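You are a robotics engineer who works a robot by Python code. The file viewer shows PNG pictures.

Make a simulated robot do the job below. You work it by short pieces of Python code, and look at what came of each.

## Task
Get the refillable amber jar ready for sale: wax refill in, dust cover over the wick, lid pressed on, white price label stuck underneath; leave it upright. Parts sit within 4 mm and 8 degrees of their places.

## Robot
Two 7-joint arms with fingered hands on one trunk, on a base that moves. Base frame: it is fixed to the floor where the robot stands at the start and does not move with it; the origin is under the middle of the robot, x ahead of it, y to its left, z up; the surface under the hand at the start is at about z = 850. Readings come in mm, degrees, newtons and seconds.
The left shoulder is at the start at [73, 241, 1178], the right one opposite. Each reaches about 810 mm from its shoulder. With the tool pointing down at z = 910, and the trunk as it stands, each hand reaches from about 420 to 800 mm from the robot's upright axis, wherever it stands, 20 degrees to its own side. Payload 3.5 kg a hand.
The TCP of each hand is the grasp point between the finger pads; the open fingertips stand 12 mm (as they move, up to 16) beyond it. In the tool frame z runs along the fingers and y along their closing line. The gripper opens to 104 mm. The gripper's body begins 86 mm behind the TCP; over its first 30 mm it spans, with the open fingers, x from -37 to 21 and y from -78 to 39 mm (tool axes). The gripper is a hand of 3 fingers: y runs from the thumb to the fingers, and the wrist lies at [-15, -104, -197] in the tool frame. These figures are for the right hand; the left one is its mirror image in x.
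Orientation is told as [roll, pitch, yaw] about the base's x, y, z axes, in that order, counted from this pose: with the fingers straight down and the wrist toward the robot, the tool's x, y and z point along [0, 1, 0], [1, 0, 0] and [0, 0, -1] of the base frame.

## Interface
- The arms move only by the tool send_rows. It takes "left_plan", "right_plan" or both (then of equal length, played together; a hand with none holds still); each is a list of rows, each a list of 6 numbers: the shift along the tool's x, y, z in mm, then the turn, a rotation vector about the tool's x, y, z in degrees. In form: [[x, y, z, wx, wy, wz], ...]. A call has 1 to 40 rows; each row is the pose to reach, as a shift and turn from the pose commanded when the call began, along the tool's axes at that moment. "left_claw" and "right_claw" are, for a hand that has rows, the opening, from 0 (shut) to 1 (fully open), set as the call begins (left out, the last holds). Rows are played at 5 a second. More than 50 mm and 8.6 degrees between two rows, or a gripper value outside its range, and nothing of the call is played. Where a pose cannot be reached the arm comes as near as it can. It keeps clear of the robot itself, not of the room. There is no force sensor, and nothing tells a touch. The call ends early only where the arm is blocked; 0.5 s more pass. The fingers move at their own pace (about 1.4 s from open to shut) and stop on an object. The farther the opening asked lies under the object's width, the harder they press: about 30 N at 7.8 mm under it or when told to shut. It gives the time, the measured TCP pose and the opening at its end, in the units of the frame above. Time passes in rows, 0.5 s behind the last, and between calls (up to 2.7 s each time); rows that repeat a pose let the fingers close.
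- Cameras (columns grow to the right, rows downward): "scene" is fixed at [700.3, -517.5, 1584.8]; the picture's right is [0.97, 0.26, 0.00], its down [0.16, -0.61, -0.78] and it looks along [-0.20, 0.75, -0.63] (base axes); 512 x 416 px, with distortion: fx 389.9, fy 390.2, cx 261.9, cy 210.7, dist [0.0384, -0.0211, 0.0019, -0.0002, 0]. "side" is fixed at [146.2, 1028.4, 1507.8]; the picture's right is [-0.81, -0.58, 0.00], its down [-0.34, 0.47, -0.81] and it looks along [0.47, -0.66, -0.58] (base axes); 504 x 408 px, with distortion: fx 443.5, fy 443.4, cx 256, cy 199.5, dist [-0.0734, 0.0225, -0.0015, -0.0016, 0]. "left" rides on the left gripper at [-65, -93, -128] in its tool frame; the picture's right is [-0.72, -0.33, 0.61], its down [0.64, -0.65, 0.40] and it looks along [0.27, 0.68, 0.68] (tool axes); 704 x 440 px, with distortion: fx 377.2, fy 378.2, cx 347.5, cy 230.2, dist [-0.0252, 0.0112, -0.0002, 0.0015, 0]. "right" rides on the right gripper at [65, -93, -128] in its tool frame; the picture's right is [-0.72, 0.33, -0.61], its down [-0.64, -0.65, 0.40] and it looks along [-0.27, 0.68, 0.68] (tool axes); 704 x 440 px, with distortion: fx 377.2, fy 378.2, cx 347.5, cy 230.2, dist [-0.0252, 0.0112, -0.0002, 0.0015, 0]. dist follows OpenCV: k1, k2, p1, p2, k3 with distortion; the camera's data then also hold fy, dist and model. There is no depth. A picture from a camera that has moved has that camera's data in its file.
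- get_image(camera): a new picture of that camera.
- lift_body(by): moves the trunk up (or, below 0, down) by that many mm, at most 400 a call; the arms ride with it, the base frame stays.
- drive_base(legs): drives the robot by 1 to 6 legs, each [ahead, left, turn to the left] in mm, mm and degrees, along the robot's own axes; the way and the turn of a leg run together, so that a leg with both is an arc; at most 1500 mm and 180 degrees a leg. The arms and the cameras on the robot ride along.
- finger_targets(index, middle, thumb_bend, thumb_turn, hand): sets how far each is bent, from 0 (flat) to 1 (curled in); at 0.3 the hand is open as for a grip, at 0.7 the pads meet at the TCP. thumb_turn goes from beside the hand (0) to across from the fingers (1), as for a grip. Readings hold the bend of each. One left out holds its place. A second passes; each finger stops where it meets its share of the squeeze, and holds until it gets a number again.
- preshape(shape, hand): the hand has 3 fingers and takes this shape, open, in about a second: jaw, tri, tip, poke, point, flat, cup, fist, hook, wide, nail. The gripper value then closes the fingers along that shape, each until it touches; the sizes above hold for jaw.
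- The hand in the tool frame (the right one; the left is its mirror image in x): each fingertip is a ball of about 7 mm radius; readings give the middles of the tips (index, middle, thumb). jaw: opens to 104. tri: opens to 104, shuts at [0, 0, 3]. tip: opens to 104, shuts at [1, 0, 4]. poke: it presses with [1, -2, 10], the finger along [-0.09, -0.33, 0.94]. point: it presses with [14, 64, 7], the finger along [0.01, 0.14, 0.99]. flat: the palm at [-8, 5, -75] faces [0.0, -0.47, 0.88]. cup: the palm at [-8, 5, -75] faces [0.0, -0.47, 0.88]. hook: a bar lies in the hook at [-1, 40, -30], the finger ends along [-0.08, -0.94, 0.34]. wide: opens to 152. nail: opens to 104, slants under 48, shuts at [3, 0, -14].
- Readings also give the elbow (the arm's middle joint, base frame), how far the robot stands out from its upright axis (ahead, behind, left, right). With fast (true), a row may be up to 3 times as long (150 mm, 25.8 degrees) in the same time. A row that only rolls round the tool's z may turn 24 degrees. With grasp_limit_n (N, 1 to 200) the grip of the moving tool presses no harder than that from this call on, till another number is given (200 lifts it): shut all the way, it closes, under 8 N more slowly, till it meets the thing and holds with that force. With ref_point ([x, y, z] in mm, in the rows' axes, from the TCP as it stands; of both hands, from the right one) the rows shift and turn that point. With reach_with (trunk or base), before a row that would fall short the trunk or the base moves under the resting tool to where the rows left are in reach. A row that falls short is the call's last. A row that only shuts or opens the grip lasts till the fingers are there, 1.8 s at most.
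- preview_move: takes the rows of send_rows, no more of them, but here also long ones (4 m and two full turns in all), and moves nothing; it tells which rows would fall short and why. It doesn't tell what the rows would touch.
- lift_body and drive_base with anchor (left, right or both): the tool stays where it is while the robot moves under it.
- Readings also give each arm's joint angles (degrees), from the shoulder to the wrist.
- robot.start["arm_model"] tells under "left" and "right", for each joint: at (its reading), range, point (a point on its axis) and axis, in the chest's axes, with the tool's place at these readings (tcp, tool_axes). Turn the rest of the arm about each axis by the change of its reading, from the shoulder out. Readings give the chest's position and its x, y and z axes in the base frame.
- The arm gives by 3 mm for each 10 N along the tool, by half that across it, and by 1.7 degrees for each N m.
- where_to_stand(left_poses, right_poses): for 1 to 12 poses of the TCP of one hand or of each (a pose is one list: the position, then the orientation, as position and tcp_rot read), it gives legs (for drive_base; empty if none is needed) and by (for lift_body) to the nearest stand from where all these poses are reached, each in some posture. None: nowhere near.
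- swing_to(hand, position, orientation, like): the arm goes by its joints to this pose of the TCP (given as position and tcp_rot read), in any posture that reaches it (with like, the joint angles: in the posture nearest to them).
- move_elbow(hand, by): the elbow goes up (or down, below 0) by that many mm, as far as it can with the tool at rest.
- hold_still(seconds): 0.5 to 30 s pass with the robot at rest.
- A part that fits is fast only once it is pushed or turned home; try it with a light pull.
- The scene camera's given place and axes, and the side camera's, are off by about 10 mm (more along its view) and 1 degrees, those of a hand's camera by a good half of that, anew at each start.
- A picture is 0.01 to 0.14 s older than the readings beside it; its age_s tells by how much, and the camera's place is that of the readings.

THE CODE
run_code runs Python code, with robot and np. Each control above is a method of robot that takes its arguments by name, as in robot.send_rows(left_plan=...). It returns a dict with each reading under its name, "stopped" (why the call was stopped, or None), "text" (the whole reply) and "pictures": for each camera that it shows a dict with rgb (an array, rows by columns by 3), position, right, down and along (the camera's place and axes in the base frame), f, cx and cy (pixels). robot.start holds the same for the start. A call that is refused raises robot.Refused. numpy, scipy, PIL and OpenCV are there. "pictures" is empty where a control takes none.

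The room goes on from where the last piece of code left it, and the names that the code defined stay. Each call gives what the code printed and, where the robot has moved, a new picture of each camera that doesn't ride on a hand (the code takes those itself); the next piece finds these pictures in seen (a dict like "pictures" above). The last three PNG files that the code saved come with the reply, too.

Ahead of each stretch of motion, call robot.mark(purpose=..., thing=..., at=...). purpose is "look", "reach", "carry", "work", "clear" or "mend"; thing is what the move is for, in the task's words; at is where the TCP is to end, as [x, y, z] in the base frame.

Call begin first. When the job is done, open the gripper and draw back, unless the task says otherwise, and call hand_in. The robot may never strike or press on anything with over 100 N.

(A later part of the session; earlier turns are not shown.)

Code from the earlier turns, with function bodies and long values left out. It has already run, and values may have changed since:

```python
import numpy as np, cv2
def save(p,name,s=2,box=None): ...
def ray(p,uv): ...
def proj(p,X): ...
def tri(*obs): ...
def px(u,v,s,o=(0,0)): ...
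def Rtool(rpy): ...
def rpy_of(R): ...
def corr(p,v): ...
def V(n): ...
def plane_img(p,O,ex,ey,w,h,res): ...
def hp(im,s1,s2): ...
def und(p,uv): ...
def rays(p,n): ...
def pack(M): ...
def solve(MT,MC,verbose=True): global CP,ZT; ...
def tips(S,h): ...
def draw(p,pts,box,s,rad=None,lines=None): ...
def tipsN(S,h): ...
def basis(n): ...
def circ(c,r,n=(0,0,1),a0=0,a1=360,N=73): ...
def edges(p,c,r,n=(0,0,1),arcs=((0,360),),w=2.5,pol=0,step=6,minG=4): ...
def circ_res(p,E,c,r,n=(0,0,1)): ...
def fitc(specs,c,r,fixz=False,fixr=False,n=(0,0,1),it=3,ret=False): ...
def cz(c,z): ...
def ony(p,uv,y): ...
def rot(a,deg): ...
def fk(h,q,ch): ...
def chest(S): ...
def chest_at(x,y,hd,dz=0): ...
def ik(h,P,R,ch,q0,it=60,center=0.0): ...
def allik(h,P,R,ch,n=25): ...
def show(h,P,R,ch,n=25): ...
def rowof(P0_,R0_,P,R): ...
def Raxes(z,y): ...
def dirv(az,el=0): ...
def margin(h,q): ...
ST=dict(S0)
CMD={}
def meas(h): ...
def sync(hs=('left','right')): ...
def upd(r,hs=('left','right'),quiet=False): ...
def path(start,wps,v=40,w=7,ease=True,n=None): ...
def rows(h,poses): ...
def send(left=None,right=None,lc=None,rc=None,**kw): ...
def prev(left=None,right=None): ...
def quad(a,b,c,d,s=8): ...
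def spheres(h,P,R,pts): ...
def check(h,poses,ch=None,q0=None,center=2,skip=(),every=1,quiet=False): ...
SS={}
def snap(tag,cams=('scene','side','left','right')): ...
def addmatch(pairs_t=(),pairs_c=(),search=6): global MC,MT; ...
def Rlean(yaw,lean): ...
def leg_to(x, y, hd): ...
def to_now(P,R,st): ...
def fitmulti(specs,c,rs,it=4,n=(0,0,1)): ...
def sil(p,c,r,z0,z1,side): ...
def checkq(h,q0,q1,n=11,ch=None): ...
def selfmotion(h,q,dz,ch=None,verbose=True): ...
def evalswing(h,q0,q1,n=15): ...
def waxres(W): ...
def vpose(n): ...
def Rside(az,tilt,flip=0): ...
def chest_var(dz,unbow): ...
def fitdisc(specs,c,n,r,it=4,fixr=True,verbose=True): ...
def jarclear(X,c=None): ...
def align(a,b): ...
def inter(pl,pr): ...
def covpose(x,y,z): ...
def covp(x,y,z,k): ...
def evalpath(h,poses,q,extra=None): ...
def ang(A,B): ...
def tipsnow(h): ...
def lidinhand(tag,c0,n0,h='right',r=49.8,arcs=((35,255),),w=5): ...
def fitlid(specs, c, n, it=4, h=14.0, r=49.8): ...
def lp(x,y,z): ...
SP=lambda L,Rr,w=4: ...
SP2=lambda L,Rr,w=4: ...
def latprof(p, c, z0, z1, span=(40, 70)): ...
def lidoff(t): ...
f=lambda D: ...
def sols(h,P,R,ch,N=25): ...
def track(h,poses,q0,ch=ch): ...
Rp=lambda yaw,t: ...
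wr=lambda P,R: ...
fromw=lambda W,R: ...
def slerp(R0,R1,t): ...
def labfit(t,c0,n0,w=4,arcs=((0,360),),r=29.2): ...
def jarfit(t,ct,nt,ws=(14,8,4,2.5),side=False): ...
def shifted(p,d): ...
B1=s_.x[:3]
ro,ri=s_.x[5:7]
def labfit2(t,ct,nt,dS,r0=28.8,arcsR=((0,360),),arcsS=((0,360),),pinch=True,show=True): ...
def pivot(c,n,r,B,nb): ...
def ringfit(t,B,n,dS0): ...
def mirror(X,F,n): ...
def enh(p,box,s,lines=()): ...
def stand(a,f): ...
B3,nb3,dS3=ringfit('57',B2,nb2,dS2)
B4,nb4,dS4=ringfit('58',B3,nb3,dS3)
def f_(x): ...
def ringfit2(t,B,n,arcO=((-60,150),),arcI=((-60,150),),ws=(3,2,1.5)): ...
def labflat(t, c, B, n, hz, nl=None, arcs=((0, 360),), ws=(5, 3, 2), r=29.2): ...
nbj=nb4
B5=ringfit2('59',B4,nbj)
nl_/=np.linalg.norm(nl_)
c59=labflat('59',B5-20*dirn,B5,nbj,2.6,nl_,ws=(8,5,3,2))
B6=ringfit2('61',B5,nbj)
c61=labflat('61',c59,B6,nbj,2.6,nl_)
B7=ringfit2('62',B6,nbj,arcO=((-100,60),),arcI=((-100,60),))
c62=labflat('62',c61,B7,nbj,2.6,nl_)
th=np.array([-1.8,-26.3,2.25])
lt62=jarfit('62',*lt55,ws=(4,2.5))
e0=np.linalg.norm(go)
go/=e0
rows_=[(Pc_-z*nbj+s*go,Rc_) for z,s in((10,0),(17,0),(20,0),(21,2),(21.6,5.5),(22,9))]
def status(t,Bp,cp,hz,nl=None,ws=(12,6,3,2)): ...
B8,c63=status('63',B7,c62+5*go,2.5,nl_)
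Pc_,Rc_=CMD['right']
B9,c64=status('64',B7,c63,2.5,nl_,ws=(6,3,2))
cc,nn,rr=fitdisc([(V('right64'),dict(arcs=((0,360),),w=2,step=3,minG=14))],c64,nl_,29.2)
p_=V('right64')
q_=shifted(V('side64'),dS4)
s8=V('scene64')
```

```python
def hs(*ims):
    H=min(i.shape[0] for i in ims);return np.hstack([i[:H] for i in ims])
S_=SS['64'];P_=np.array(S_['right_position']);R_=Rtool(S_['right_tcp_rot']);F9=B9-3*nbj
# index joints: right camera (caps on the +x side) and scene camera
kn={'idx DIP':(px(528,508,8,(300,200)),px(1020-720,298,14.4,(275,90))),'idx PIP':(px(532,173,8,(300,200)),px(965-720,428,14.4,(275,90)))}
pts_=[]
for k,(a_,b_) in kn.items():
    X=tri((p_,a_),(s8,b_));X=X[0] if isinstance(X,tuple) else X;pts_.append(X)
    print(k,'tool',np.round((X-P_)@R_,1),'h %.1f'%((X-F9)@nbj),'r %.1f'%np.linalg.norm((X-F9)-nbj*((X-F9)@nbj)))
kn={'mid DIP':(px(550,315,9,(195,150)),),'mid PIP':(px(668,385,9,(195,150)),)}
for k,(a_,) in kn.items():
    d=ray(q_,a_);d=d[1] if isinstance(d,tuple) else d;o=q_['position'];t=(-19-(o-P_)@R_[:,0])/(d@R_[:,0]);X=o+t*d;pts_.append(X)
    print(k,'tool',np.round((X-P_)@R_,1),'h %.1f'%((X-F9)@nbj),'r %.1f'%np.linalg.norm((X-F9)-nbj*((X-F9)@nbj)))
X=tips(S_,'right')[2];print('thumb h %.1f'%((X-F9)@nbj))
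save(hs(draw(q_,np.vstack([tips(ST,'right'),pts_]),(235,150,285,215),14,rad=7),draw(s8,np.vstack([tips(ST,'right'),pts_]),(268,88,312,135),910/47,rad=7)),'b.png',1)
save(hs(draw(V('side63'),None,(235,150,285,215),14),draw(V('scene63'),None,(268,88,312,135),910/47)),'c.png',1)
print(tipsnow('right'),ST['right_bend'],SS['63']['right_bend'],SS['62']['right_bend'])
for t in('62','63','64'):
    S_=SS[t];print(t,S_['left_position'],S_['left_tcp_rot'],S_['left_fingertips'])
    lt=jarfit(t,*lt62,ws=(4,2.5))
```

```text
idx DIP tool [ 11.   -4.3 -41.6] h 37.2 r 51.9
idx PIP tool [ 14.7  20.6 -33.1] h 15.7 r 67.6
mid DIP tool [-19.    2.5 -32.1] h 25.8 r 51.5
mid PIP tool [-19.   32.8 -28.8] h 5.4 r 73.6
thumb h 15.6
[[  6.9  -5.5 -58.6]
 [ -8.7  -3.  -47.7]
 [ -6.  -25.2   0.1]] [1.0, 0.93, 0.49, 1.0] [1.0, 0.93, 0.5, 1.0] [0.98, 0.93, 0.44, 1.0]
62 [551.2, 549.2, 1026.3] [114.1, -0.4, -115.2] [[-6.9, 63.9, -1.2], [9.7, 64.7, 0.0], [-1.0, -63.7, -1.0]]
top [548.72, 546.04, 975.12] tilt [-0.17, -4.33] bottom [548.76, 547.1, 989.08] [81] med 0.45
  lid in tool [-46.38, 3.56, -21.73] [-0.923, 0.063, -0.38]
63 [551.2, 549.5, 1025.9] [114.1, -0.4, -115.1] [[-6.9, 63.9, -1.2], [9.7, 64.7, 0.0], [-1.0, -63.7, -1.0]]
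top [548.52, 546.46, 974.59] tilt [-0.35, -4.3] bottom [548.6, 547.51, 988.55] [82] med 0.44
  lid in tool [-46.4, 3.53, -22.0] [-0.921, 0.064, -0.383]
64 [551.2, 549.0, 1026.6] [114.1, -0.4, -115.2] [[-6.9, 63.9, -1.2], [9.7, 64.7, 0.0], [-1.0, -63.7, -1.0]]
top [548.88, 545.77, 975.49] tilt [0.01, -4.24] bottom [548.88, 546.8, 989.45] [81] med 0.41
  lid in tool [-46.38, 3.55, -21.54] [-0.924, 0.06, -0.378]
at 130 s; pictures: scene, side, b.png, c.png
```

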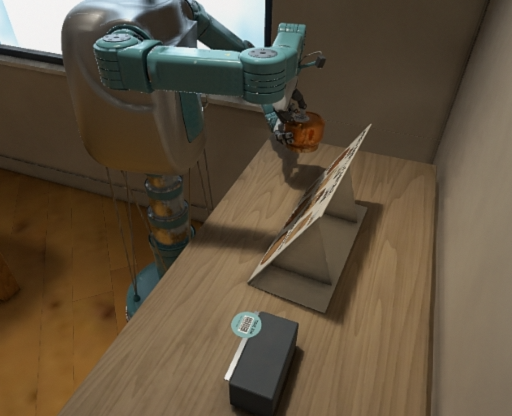

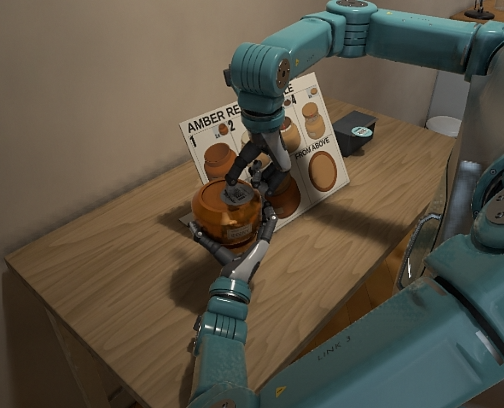

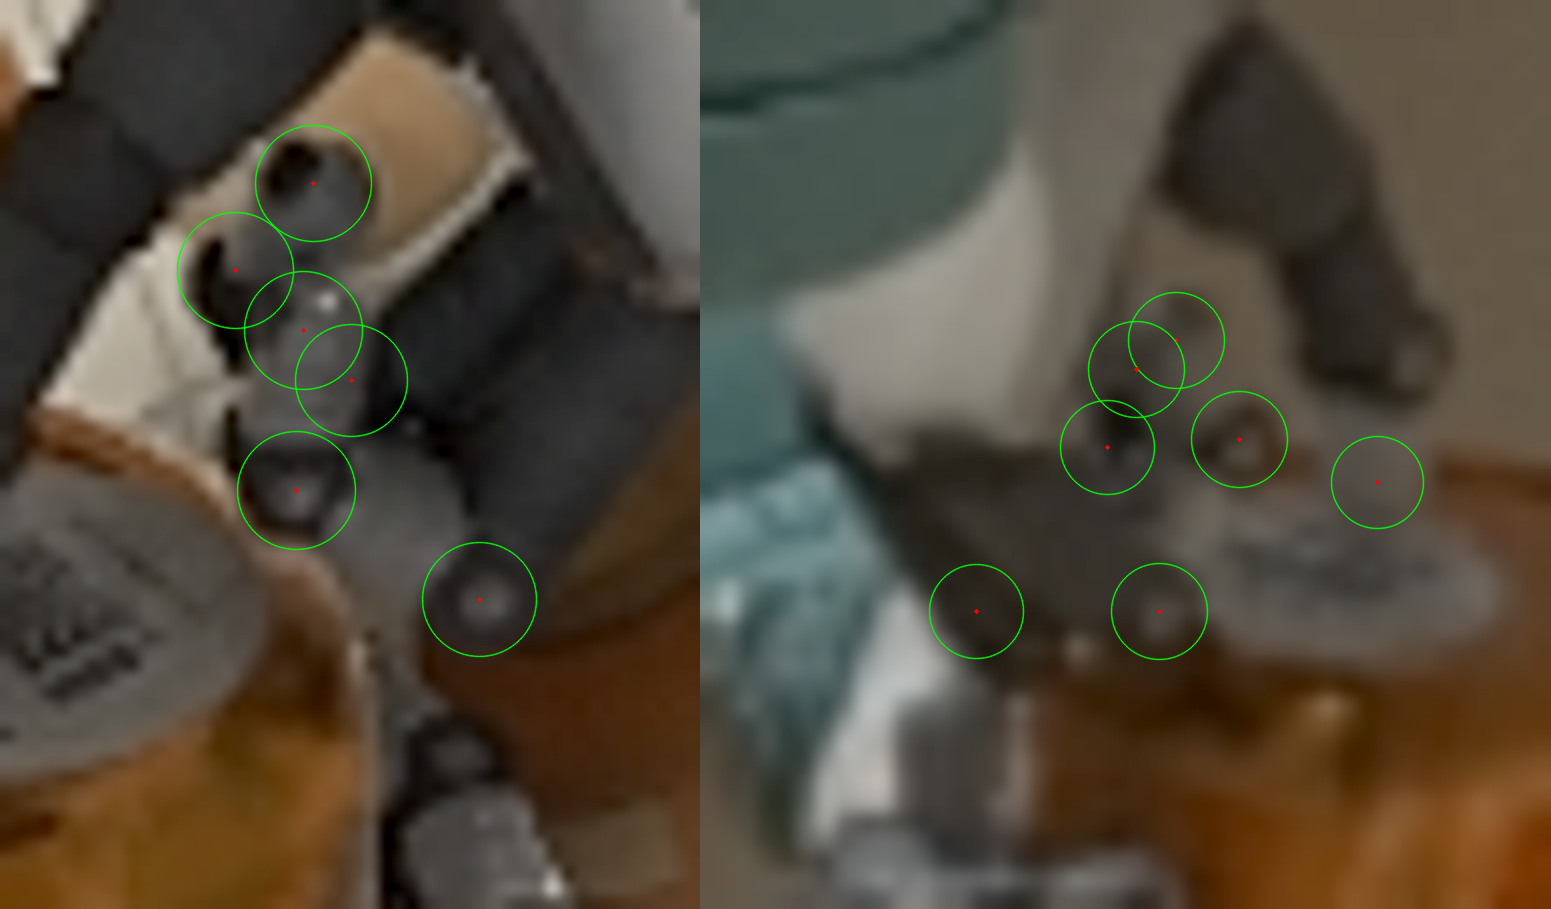

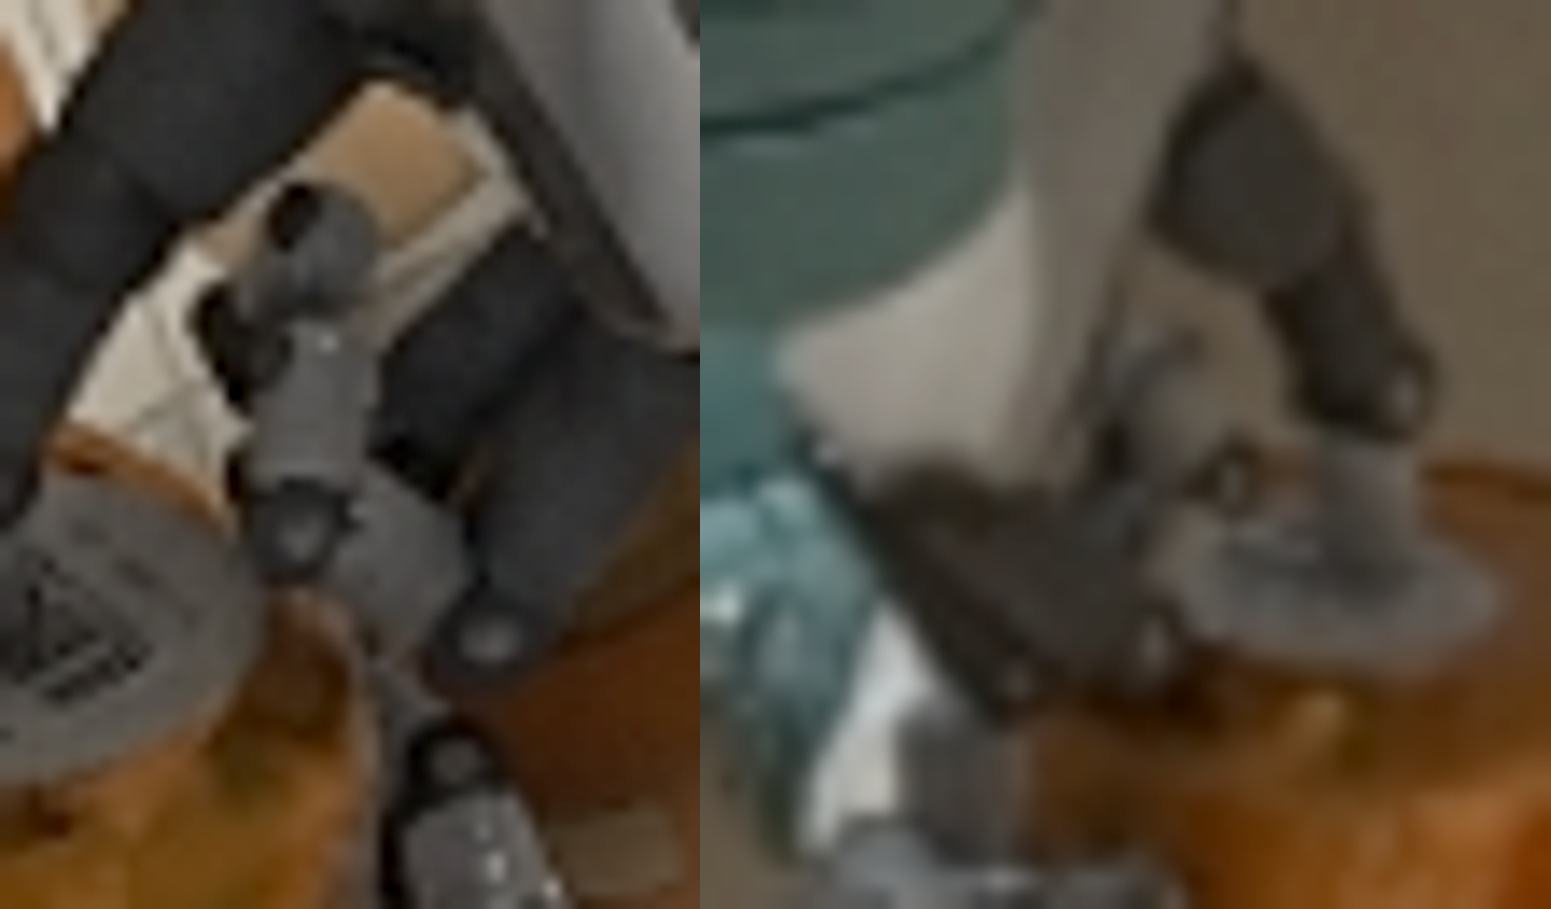

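```python
th=np.array([-6.4,-25.6,0.4])
Pc_,Rc_=CMD['right'];PR,RR=meas('right')
go=(B9-c64);go-=nbj*(go@nbj);e0=np.linalg.norm(go);go/=e0
T_=PR+RR@th;dl=(c64+1*go-T_);dl-=nbj*(dl@nbj);print(dl)
Pa=Pc_+dl-2.0*nbj
robot.mark(purpose='mend',thing='white price label',at=(Pa+10*go).tolist())
send(right=[(Pc_+.6*dl,Rc_),(Pa,Rc_)])
snap(65)
B10,c65=status('65',B9,c64,2.5,nl_,ws=(4,3,2));print(ST['left_position'])
rows_=[(Pa-z*nbj+s*go,Rc_) for z,s in((.9,1),(1.4,3.5),(1.9,6),(2.3,8.5),(2.7,11))]
send(right=rows_)
snap(66)
B11,c66=status('66',B10,c65+3*go,2.5,nl_);print(ST['left_position'])
save(hs(draw(V('right65'),None,(230,250,400,440),4.4),draw(V('right66'),None,(230,250,400,440),4.4)),'c.png',1)
```

```text
[-8.7 -5.9  0.1]
t 131.2 stopped None base [102.7, 448.0, 10.8] chest [133.3, 455.9, 1288.5]
  right [522.9, 523.9, 1065.0] [2.4, 34.3, -129.1] w 48.6 tips [[5.5, -6.0, -58.4], [-9.3, -4.0, -47.0], [-6.9, -26.1, 0.8]] q [94.5, 13.4, -90.2, 100.8, -89.0, 93.0, 48.5] elb [500.8, 238.9, 1287.8]
  err right [ 0.1 -0.  -1.3] [ 0.1 -0.1 -0.1]
ring [549.16, 551.92, 1070.1] [40, 41] med 0.11
label off centre [-15.72, -11.17] |19.3| r 29.12 71 med 0.13
thumb height 11.7 rel label [-1.9  3.9  9. ] tip [-6.9, -26.1, 0.8]
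[551.2, 549.3, 1026.3]
t 132.6 stopped None base [102.7, 448.0, 10.8] chest [133.4, 455.8, 1288.5]
  right [531.5, 530.4, 1063.8] [2.4, 34.3, -129.1] w 48.6 tips [[5.5, -6.0, -58.4], [-9.3, -4.0, -47.0], [-6.9, -26.1, 0.8]] q [94.3, 12.2, -90.4, 97.6, -89.3, 92.9, 46.6] elb [500.2, 247.3, 1288.7]
  err right [-0.3  0.3  0.3] [ 0.1 -0.1 -0.1]
ring [549.02, 551.08, 1070.05] [42, 43] med 0.12
label off centre [-15.61, -11.19] |19.2| r 29.10 47 med 0.10
thumb height 10.8 rel label [ 6.7 11.3  7.9] tip [-6.9, -26.1, 0.8]
[551.2, 549.2, 1026.3]
at 133 s; pictures: scene, side, a.png, b.png, c.png
```

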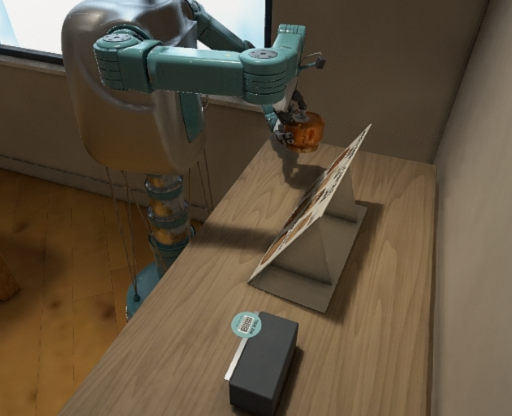

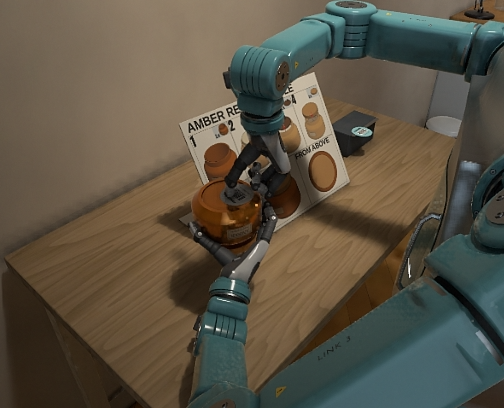

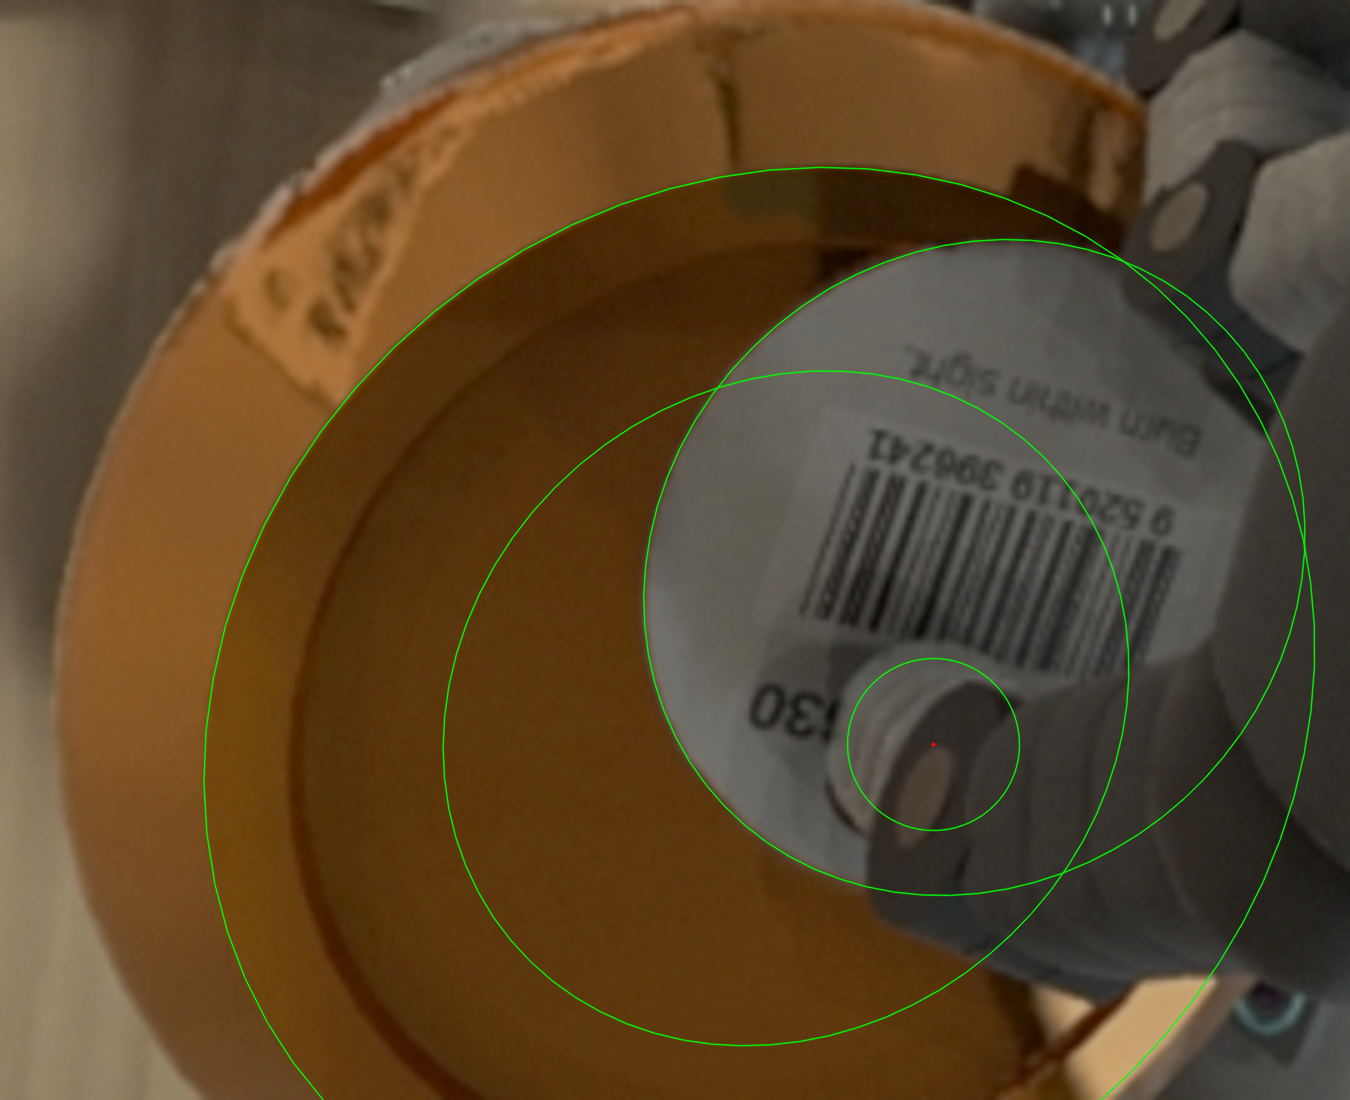

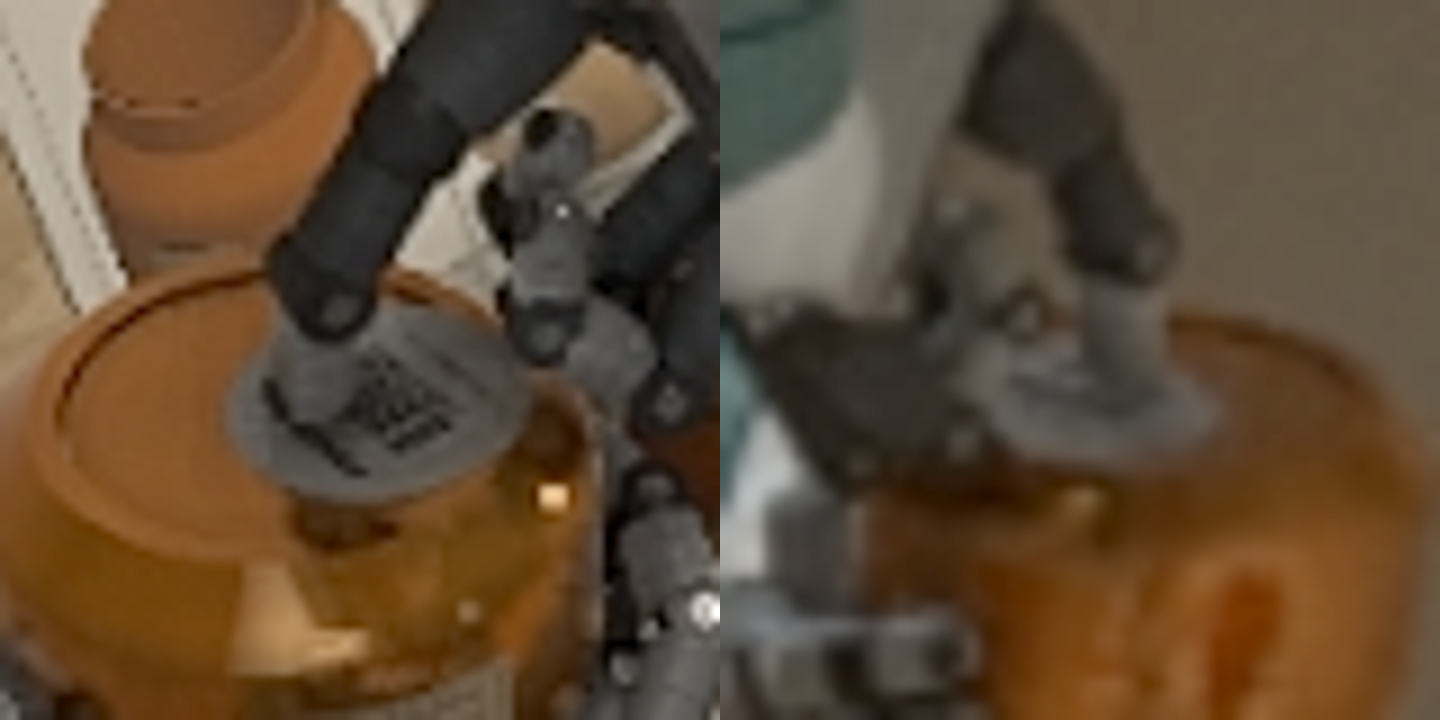

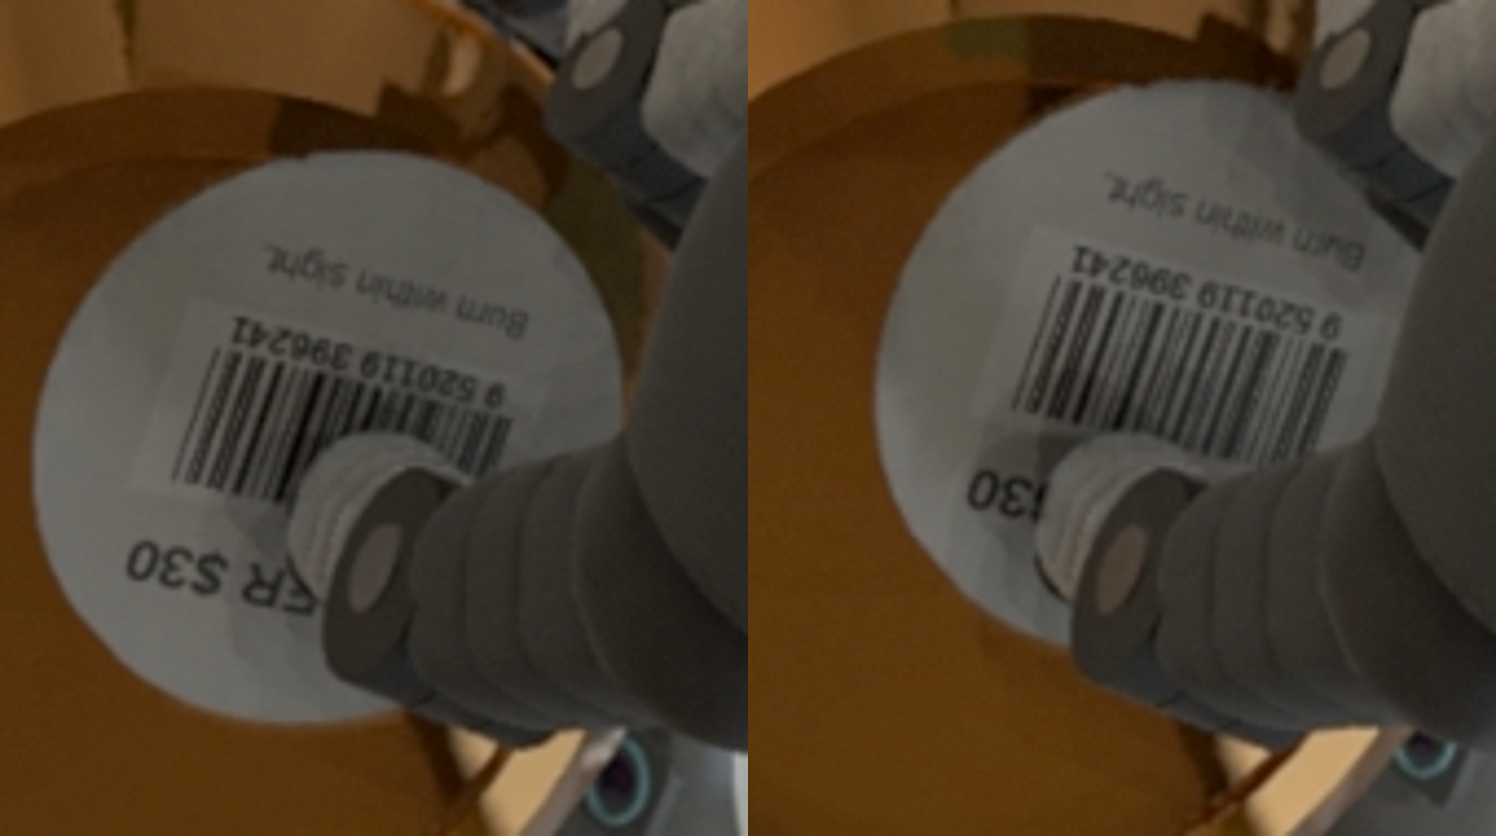

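```python
Pc_,Rc_=CMD['right']
rows_=[(Pc_-z*nbj+s*go,Rc_) for z,s in((.6,.8),(.9,2.8),(1.2,4.8),(1.4,6.5))]
robot.mark(purpose='mend',thing='white price label',at=rows_[-1][0].tolist())
send(right=rows_)
snap(67)
B12,c67=status('67',B11,c66+2*go,2.5,nl_);print(ST['left_position'],ST['left_tcp_rot'])
save(hs(draw(V('right66'),None,(230,230,420,440),4),draw(V('right67'),None,(230,230,420,440),4)),'c.png',1)
```

```text
t 133.5 stopped None base [102.7, 448.0, 10.8] chest [133.4, 455.8, 1288.5]
  right [538.0, 533.3, 1061.8] [2.4, 34.3, -129.1] w 48.6 tips [[5.5, -6.0, -58.4], [-9.3, -4.0, -47.0], [-6.9, -26.1, 0.8]] q [94.1, 11.6, -90.5, 95.9, -89.5, 92.8, 45.5] elb [497.5, 250.6, 1285.4]
  err right [ 0.9 -0.5 -0.2] [ 0.1 -0.1 -0.1]
ring [548.95, 551.9, 1069.29] [42, 44] med 0.14
label off centre [-15.3, -11.28] |19.0| r 28.74 40 med 0.15
thumb height 9.5 rel label [13.  13.4  6.6] tip [-6.9, -26.1, 0.8]
[551.3, 549.2, 1026.2] [114.0, -0.5, -115.0]
at 134 s; pictures: scene, side, a.png, b.png, c.png
```

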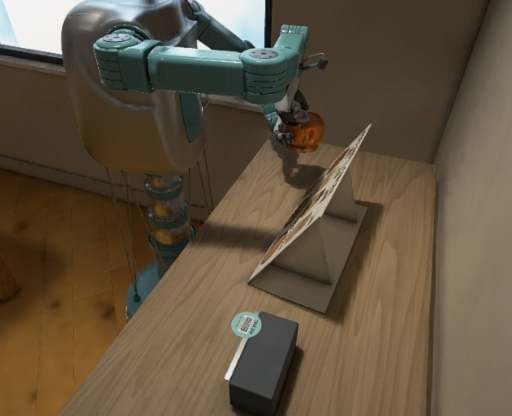

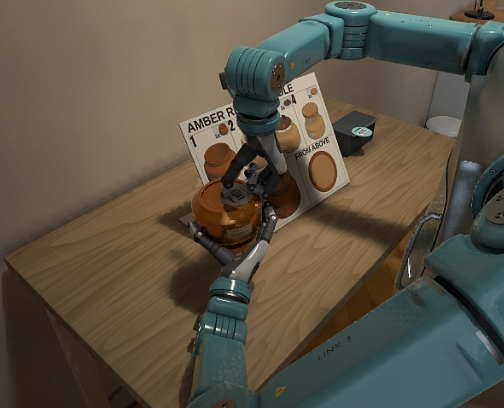

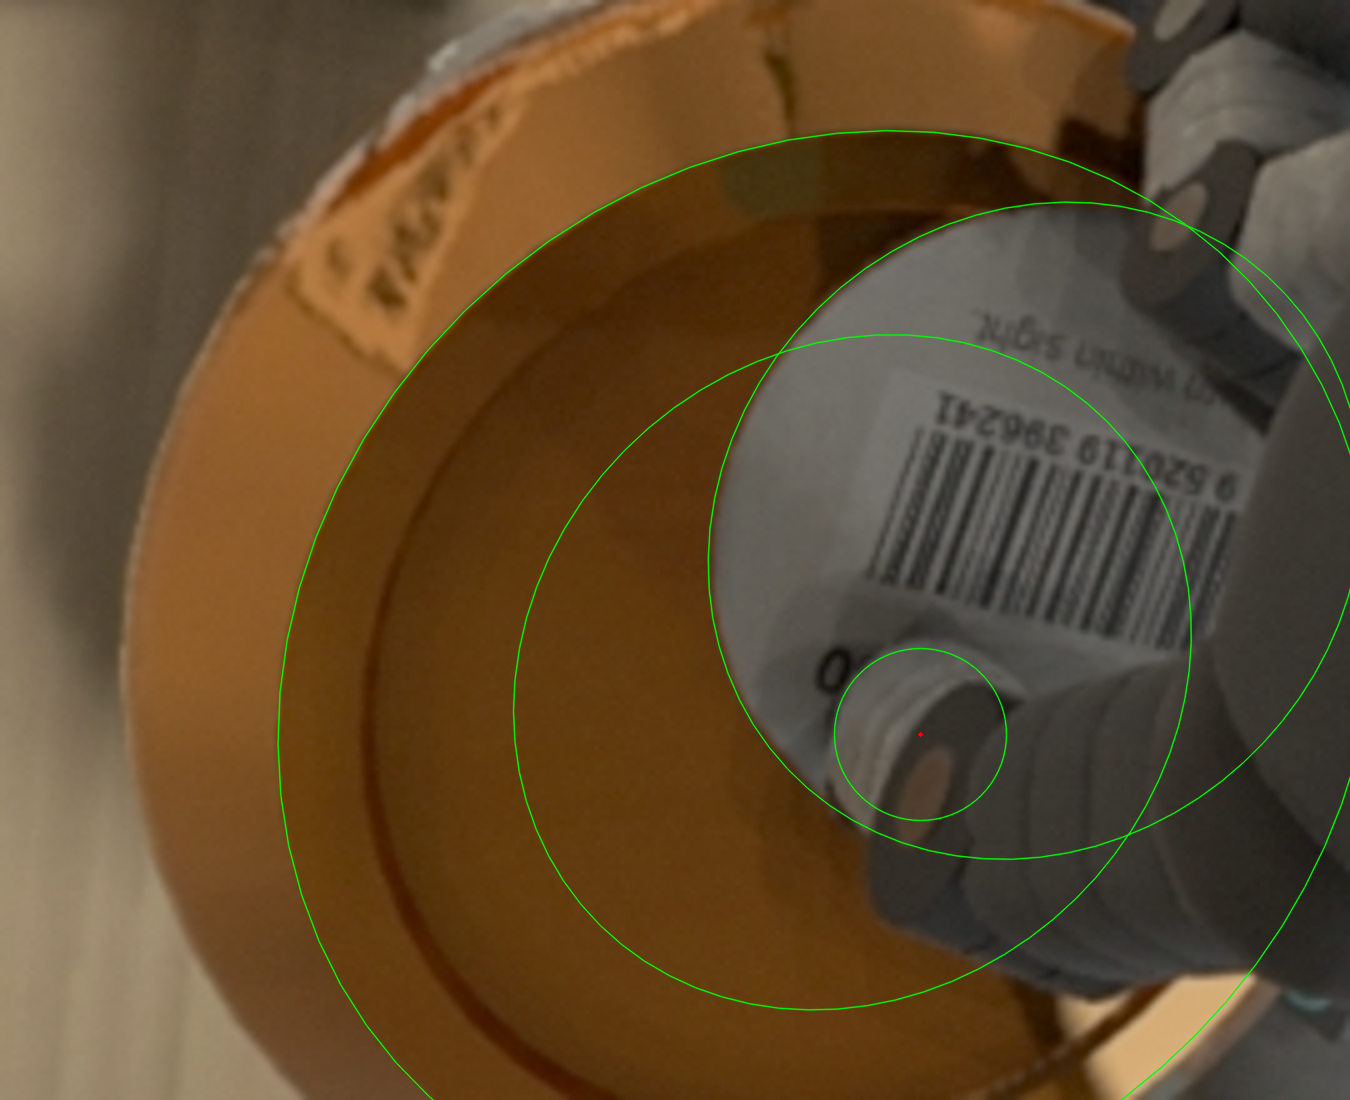

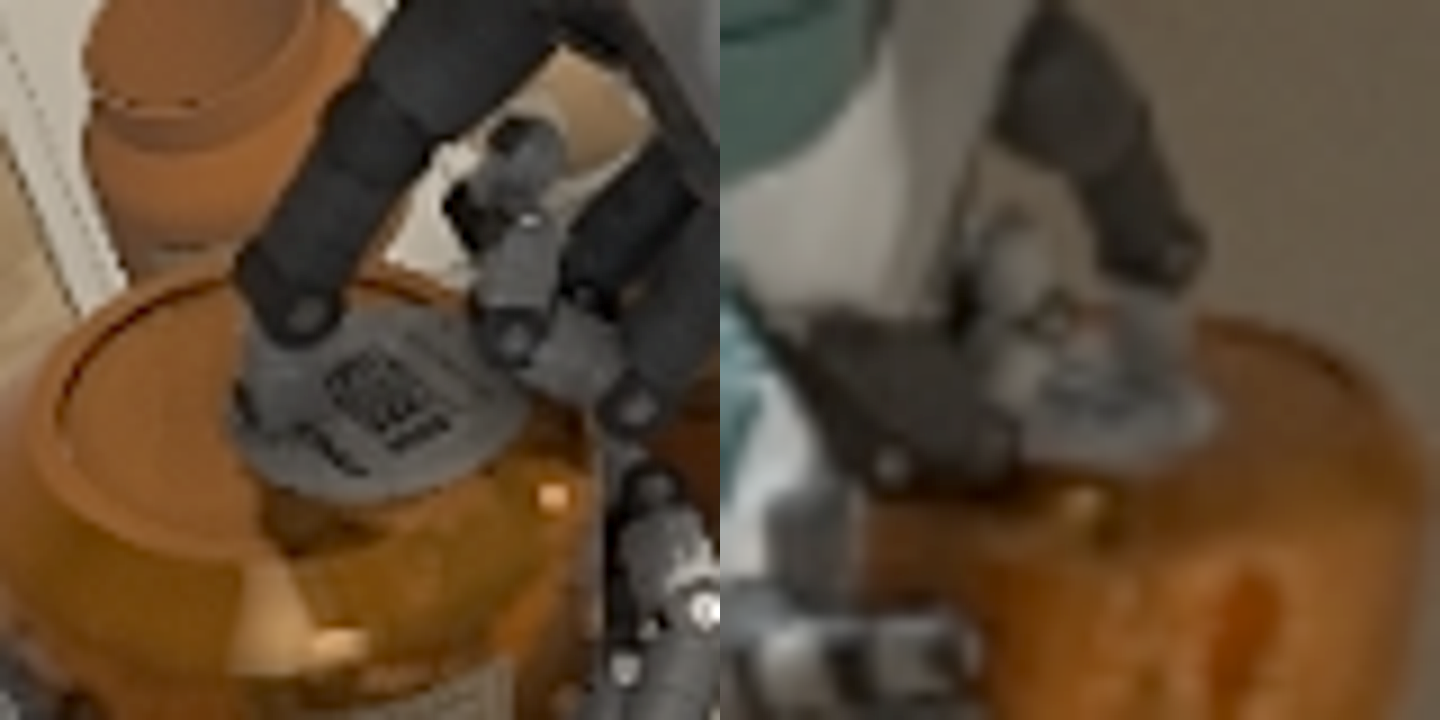

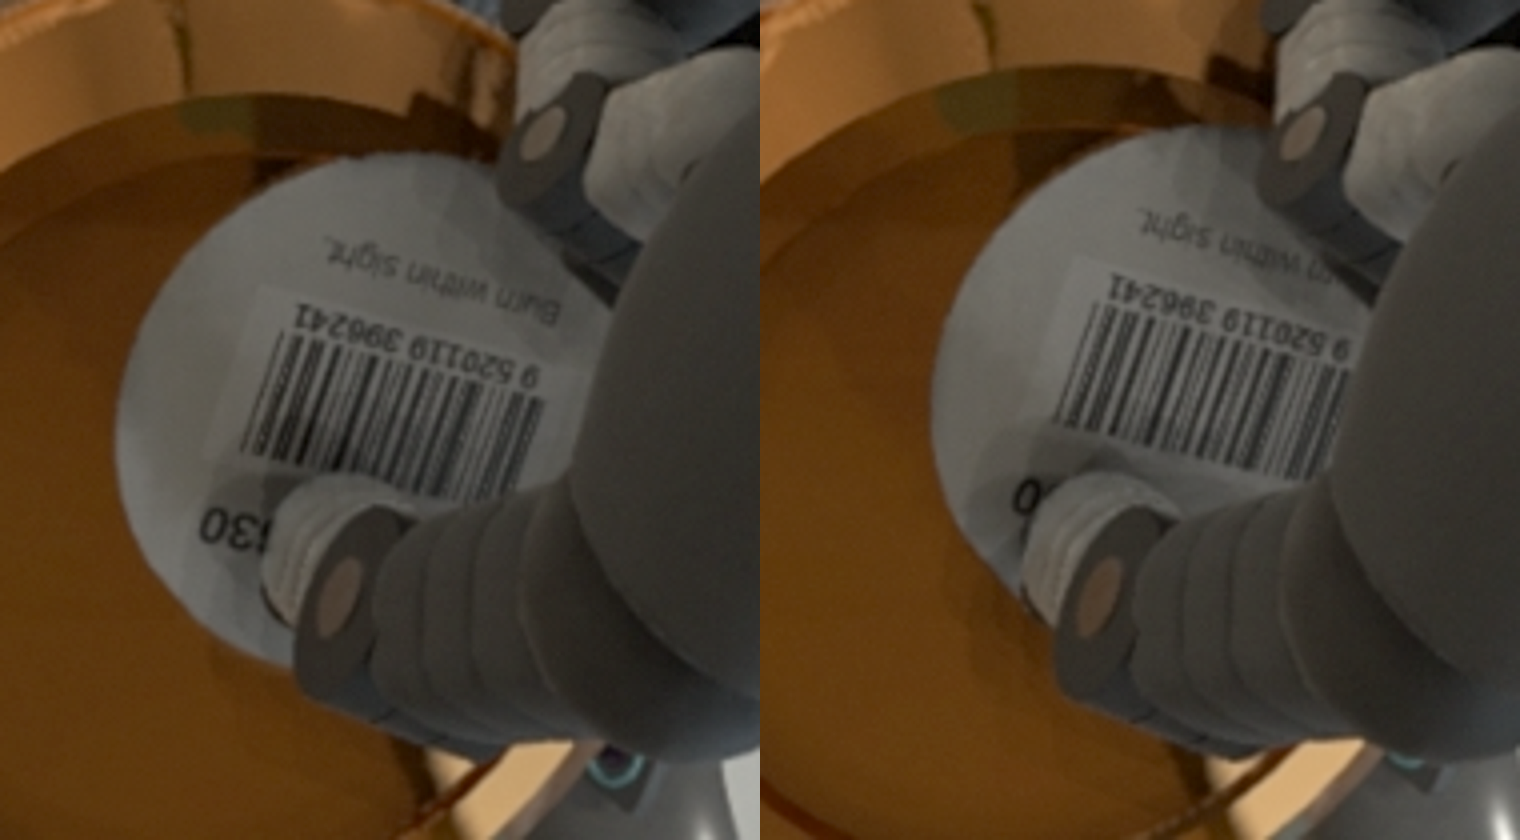

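```python
def rect(t,B,half=52,s=7,hz=2.5):
    p=V('right'+t);u,v=basis(nbj);g=np.arange(-half,half,1/s);X,Y=np.meshgrid(g,g)
    W=(B-3*nbj+hz*nbj)+X[...,None]*u-Y[...,None]*v;uv=proj(p,W.reshape(-1,3)).reshape(X.shape+(2,)).astype(np.float32)
    im=cv2.remap(p['rgb'],uv[...,0],uv[...,1],cv2.INTER_CUBIC).astype(float);im=im/np.percentile(im,97)*235
    return np.clip(im,0,255).astype(np.uint8)
ims=[rect(t,B_) for t,B_ in(('59',B5),('62',B7),('65',B10),('67',B12))]
save(np.vstack([np.hstack(ims[:2]),np.hstack(ims[2:])]),'a.png',1)
import itertools
for t,B_,c_ in(('59',B5,c59),('61',B6,c61),('62',B7,c62),('64',B9,c64),('65',B10,c65),('66',B11,c66),('67',B12,c67)):
    p=V('right'+t);row=[]
    for a in range(-60,100,10):
        E=edges(p,c_,29.2,nl_,arcs=((a-3,a+3),),w=5,step=2,minG=12)
        row.append(np.round(np.median(circ_res(p,E,c_,29.2,nl_)),1) if len(E) else np.nan)
    print(t,[float(x) for x in row])
```

```text
59 [0.2, 0.2, 0.2, 0.2, 0.1, 0.3, 0.2, 0.2, 0.1, 0.2, 0.1, 0.2, 0.2, 0.3, 0.3, 0.2]
61 [0.2, 0.1, 0.1, 0.2, 0.2, 0.2, -0.1, 0.1, 0.2, 0.1, 0.1, 0.2, 0.1, 0.3, 0.2, 0.0]
62 [-0.2, -0.3, -0.2, -0.4, -0.4, -0.4, -0.2, -0.3, -0.3, -0.3, -0.2, -0.2, -0.1, -0.2, -0.0, -1.0]
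64 [0.0, 0.0, -0.1, 0.1, 0.1, 0.1, 0.1, 0.0, 0.1, 0.1, 0.4, 0.1, -0.0, -0.1, nan, nan]
65 [0.4, 0.1, -0.1, 0.1, 0.1, 0.0, 0.2, 0.1, 0.1, 0.2, 0.7, 0.2, 0.1, 0.1, 0.2, 0.2]
66 [0.2, 0.2, 0.1, 0.2, 0.3, 0.2, 0.2, 0.3, 0.2, 0.3, 0.8, 0.3, 0.1, 0.1, nan, nan]
67 [1.0, 0.8, 1.2, 1.1, 1.3, 1.2, 1.2, 1.0, 0.9, 0.9, 1.5, 1.1, -0.6, nan, nan, nan]
at 134 s; pictures: a.png
```

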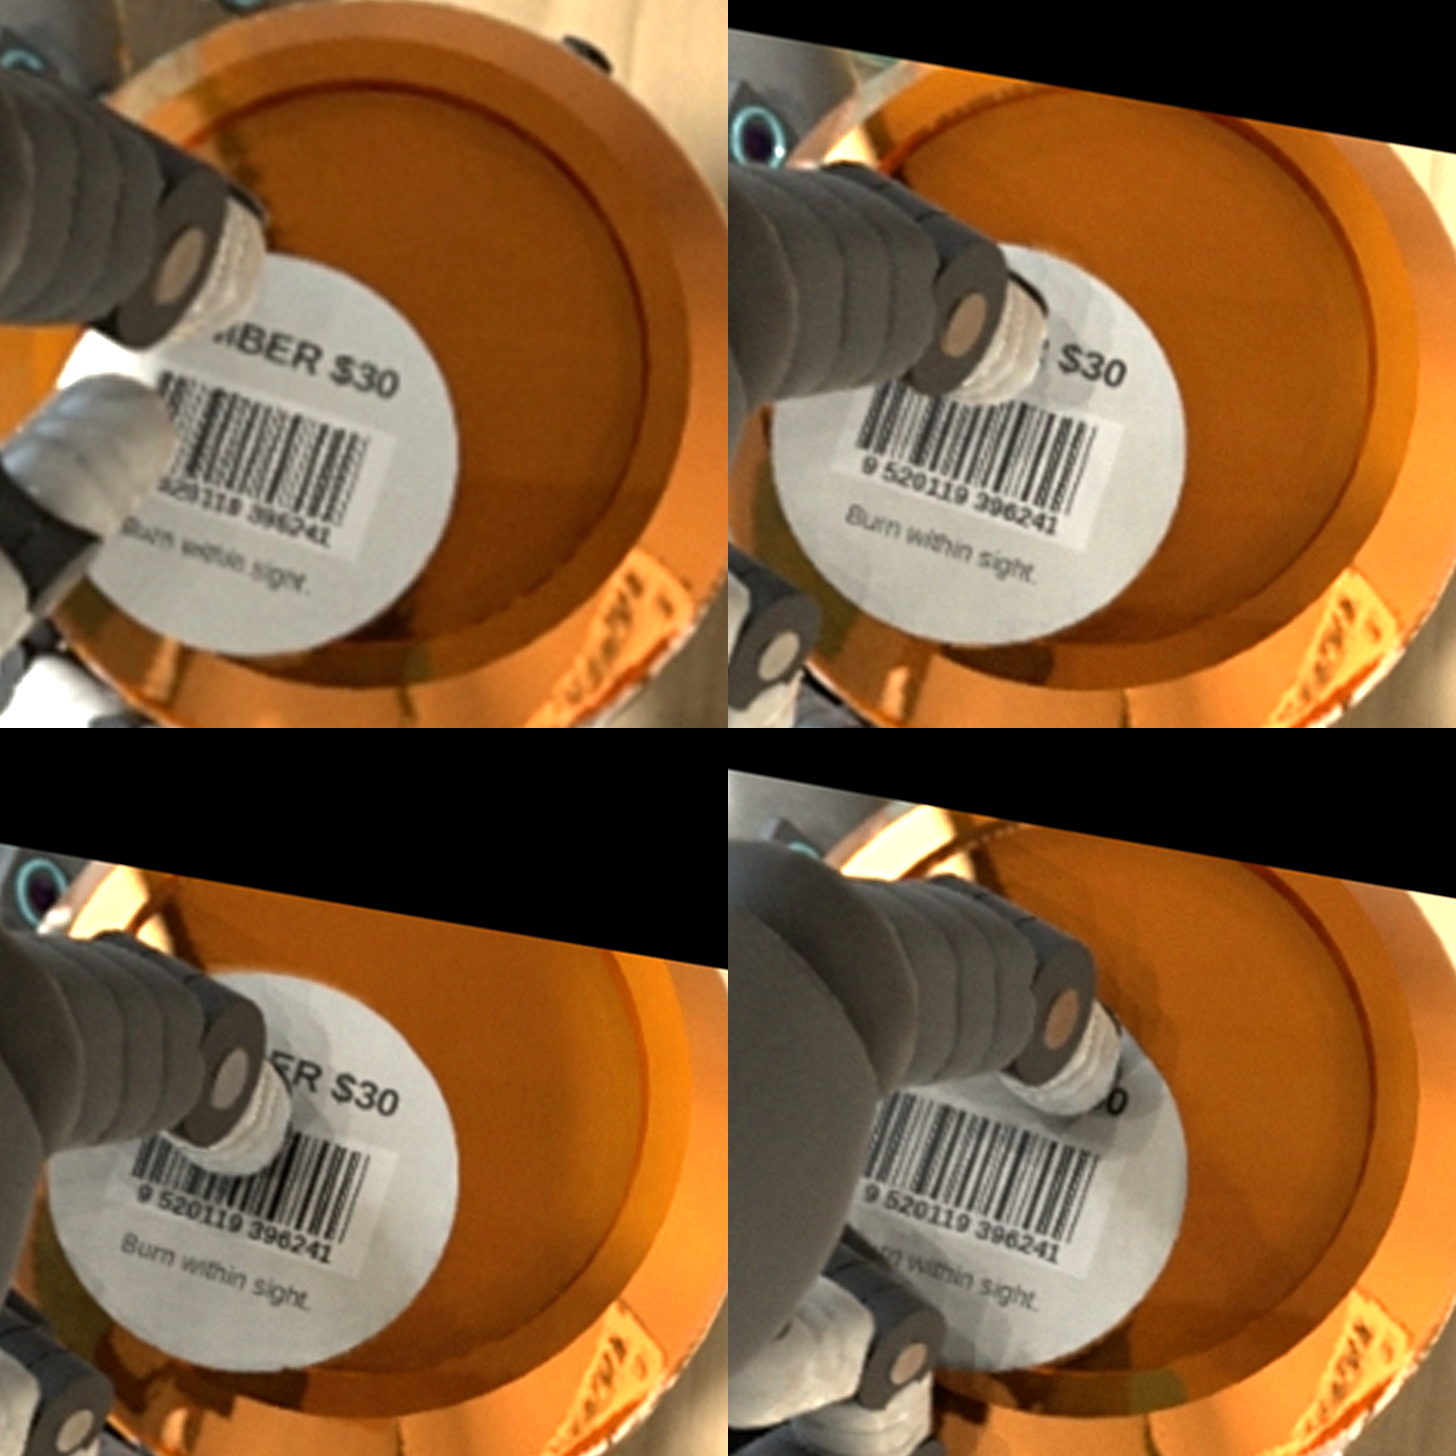

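```python
# chamfer crease from the silhouettes
for t,B_ in(('55',B1),('57',B3),('59',B5)):
    p=V('right'+t);best=[]
    for dep in np.arange(10,19,1.):
        E=edges(p,B_-dep*nbj,60,nbj,arcs=((20,110),),w=5,step=4,minG=10)
        best.append((float(dep),round(float(np.median(circ_res(p,E,B_-dep*nbj,60,nbj))),2)))
    print(t,best)
Bc=(B9+B10+B11+B12+B7)/5;Fc=Bc-3*nbj;print(Bc)
eo=np.array([-15.7,-11.17]);u_,v_=basis(nbj);er=(eo[0]*u_+eo[1]*v_)/np.hypot(*eo);go=-er;sdj=np.cross(nbj,go)
def Rpe(t): return Raxes(np.cos(np.radians(t))*go-np.sin(np.radians(t))*nbj,-nbj)
it_=np.array([0.5,19.8,3.6])
def idx(rho,h,t,s=0): R_=Rpe(t);return (Fc+rho*er+h*nbj+s*sdj-R_@it_,R_)
Pc_,Rc_=CMD['right']
wp=[(Pc_+16*nbj-4*go,Rc_),idx(58,30,38),idx(68,7,17)]
pp=path(CMD['right'],wp,v=18,w=7);print(len(pp));check('right',pp,every=2)
inter([CMD['left']]*len(pp),pp)
prev(right=pp+[idx(55,7,17),idx(48,20,17)])
print(tips(ST,'left')-Fc)
```

```text
55 [(10.0, 4.35), (11.0, 3.46), (12.0, 2.69), (13.0, 1.79), (14.0, 0.96), (15.0, 0.13), (16.0, -0.68), (17.0, -1.47), (18.0, -2.33)]
57 [(10.0, 3.47), (11.0, 3.29), (12.0, 2.68), (13.0, 1.7), (14.0, 0.98), (15.0, 0.49), (16.0, -0.08), (17.0, -0.87), (18.0, -1.61)]
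59 [(10.0, 4.37), (11.0, 3.6), (12.0, 2.85), (13.0, 2.11), (14.0, 1.35), (15.0, 0.64), (16.0, -0.02), (17.0, -0.67), (18.0, -1.26)]
[ 548.7  552.  1069.3]
9
0 [ 535.  533. 1071.] e0 [ 96  11 -91  96 -88  92  46] m23 elb [ 500.  249. 1296.] (159, 'fing', 'card')
2 [ 522.  530. 1101.] e0 [101  13 -92 104 -87  89  58] m26 elb [ 499.  238. 1323.] (185, 'fing', 'card')
4 [ 508.  527. 1115.] e0 [105  15 -94 116 -95  84  76] m28 elb [ 496.  227. 1341.] (196, 'fing', 'jar')
6 [ 498.  520. 1107.] e0 [ 105   17  -99  129 -113   81   92] m15 elb [ 496.  219. 1340.] (188, 'fing', 'jar')
8 [ 494.  515. 1094.] e0 [ 103   18 -105  136 -129   82   99] m8 elb [ 499.  215. 1324.] (178, 'fing', 'jar')
[(16, 'fing', 'fing'), (31, 'fing', 'fing'), (42, 'fing', 'fing'), (49, 'fing', 'fing'), (51, 'fing', 'fing'), (48, 'fing', 'fing'), (41, 'fing', 'fing'), (32, 'fing', 'fing'), (28, 'fing', 'fing')]
every row is in reach
right fingertips at the last pose, as now bent (base frame): [[470.0, 492.0, 1130.0], [469.0, 510.0, 1124.0], [513.0, 539.0, 1131.0]]
[[-22.9 -61.3 -46.4]
 [-28.3 -59.5 -30.7]
 [ 29.   55.3 -42. ]]
at 134 s; pictures: scene, side
```

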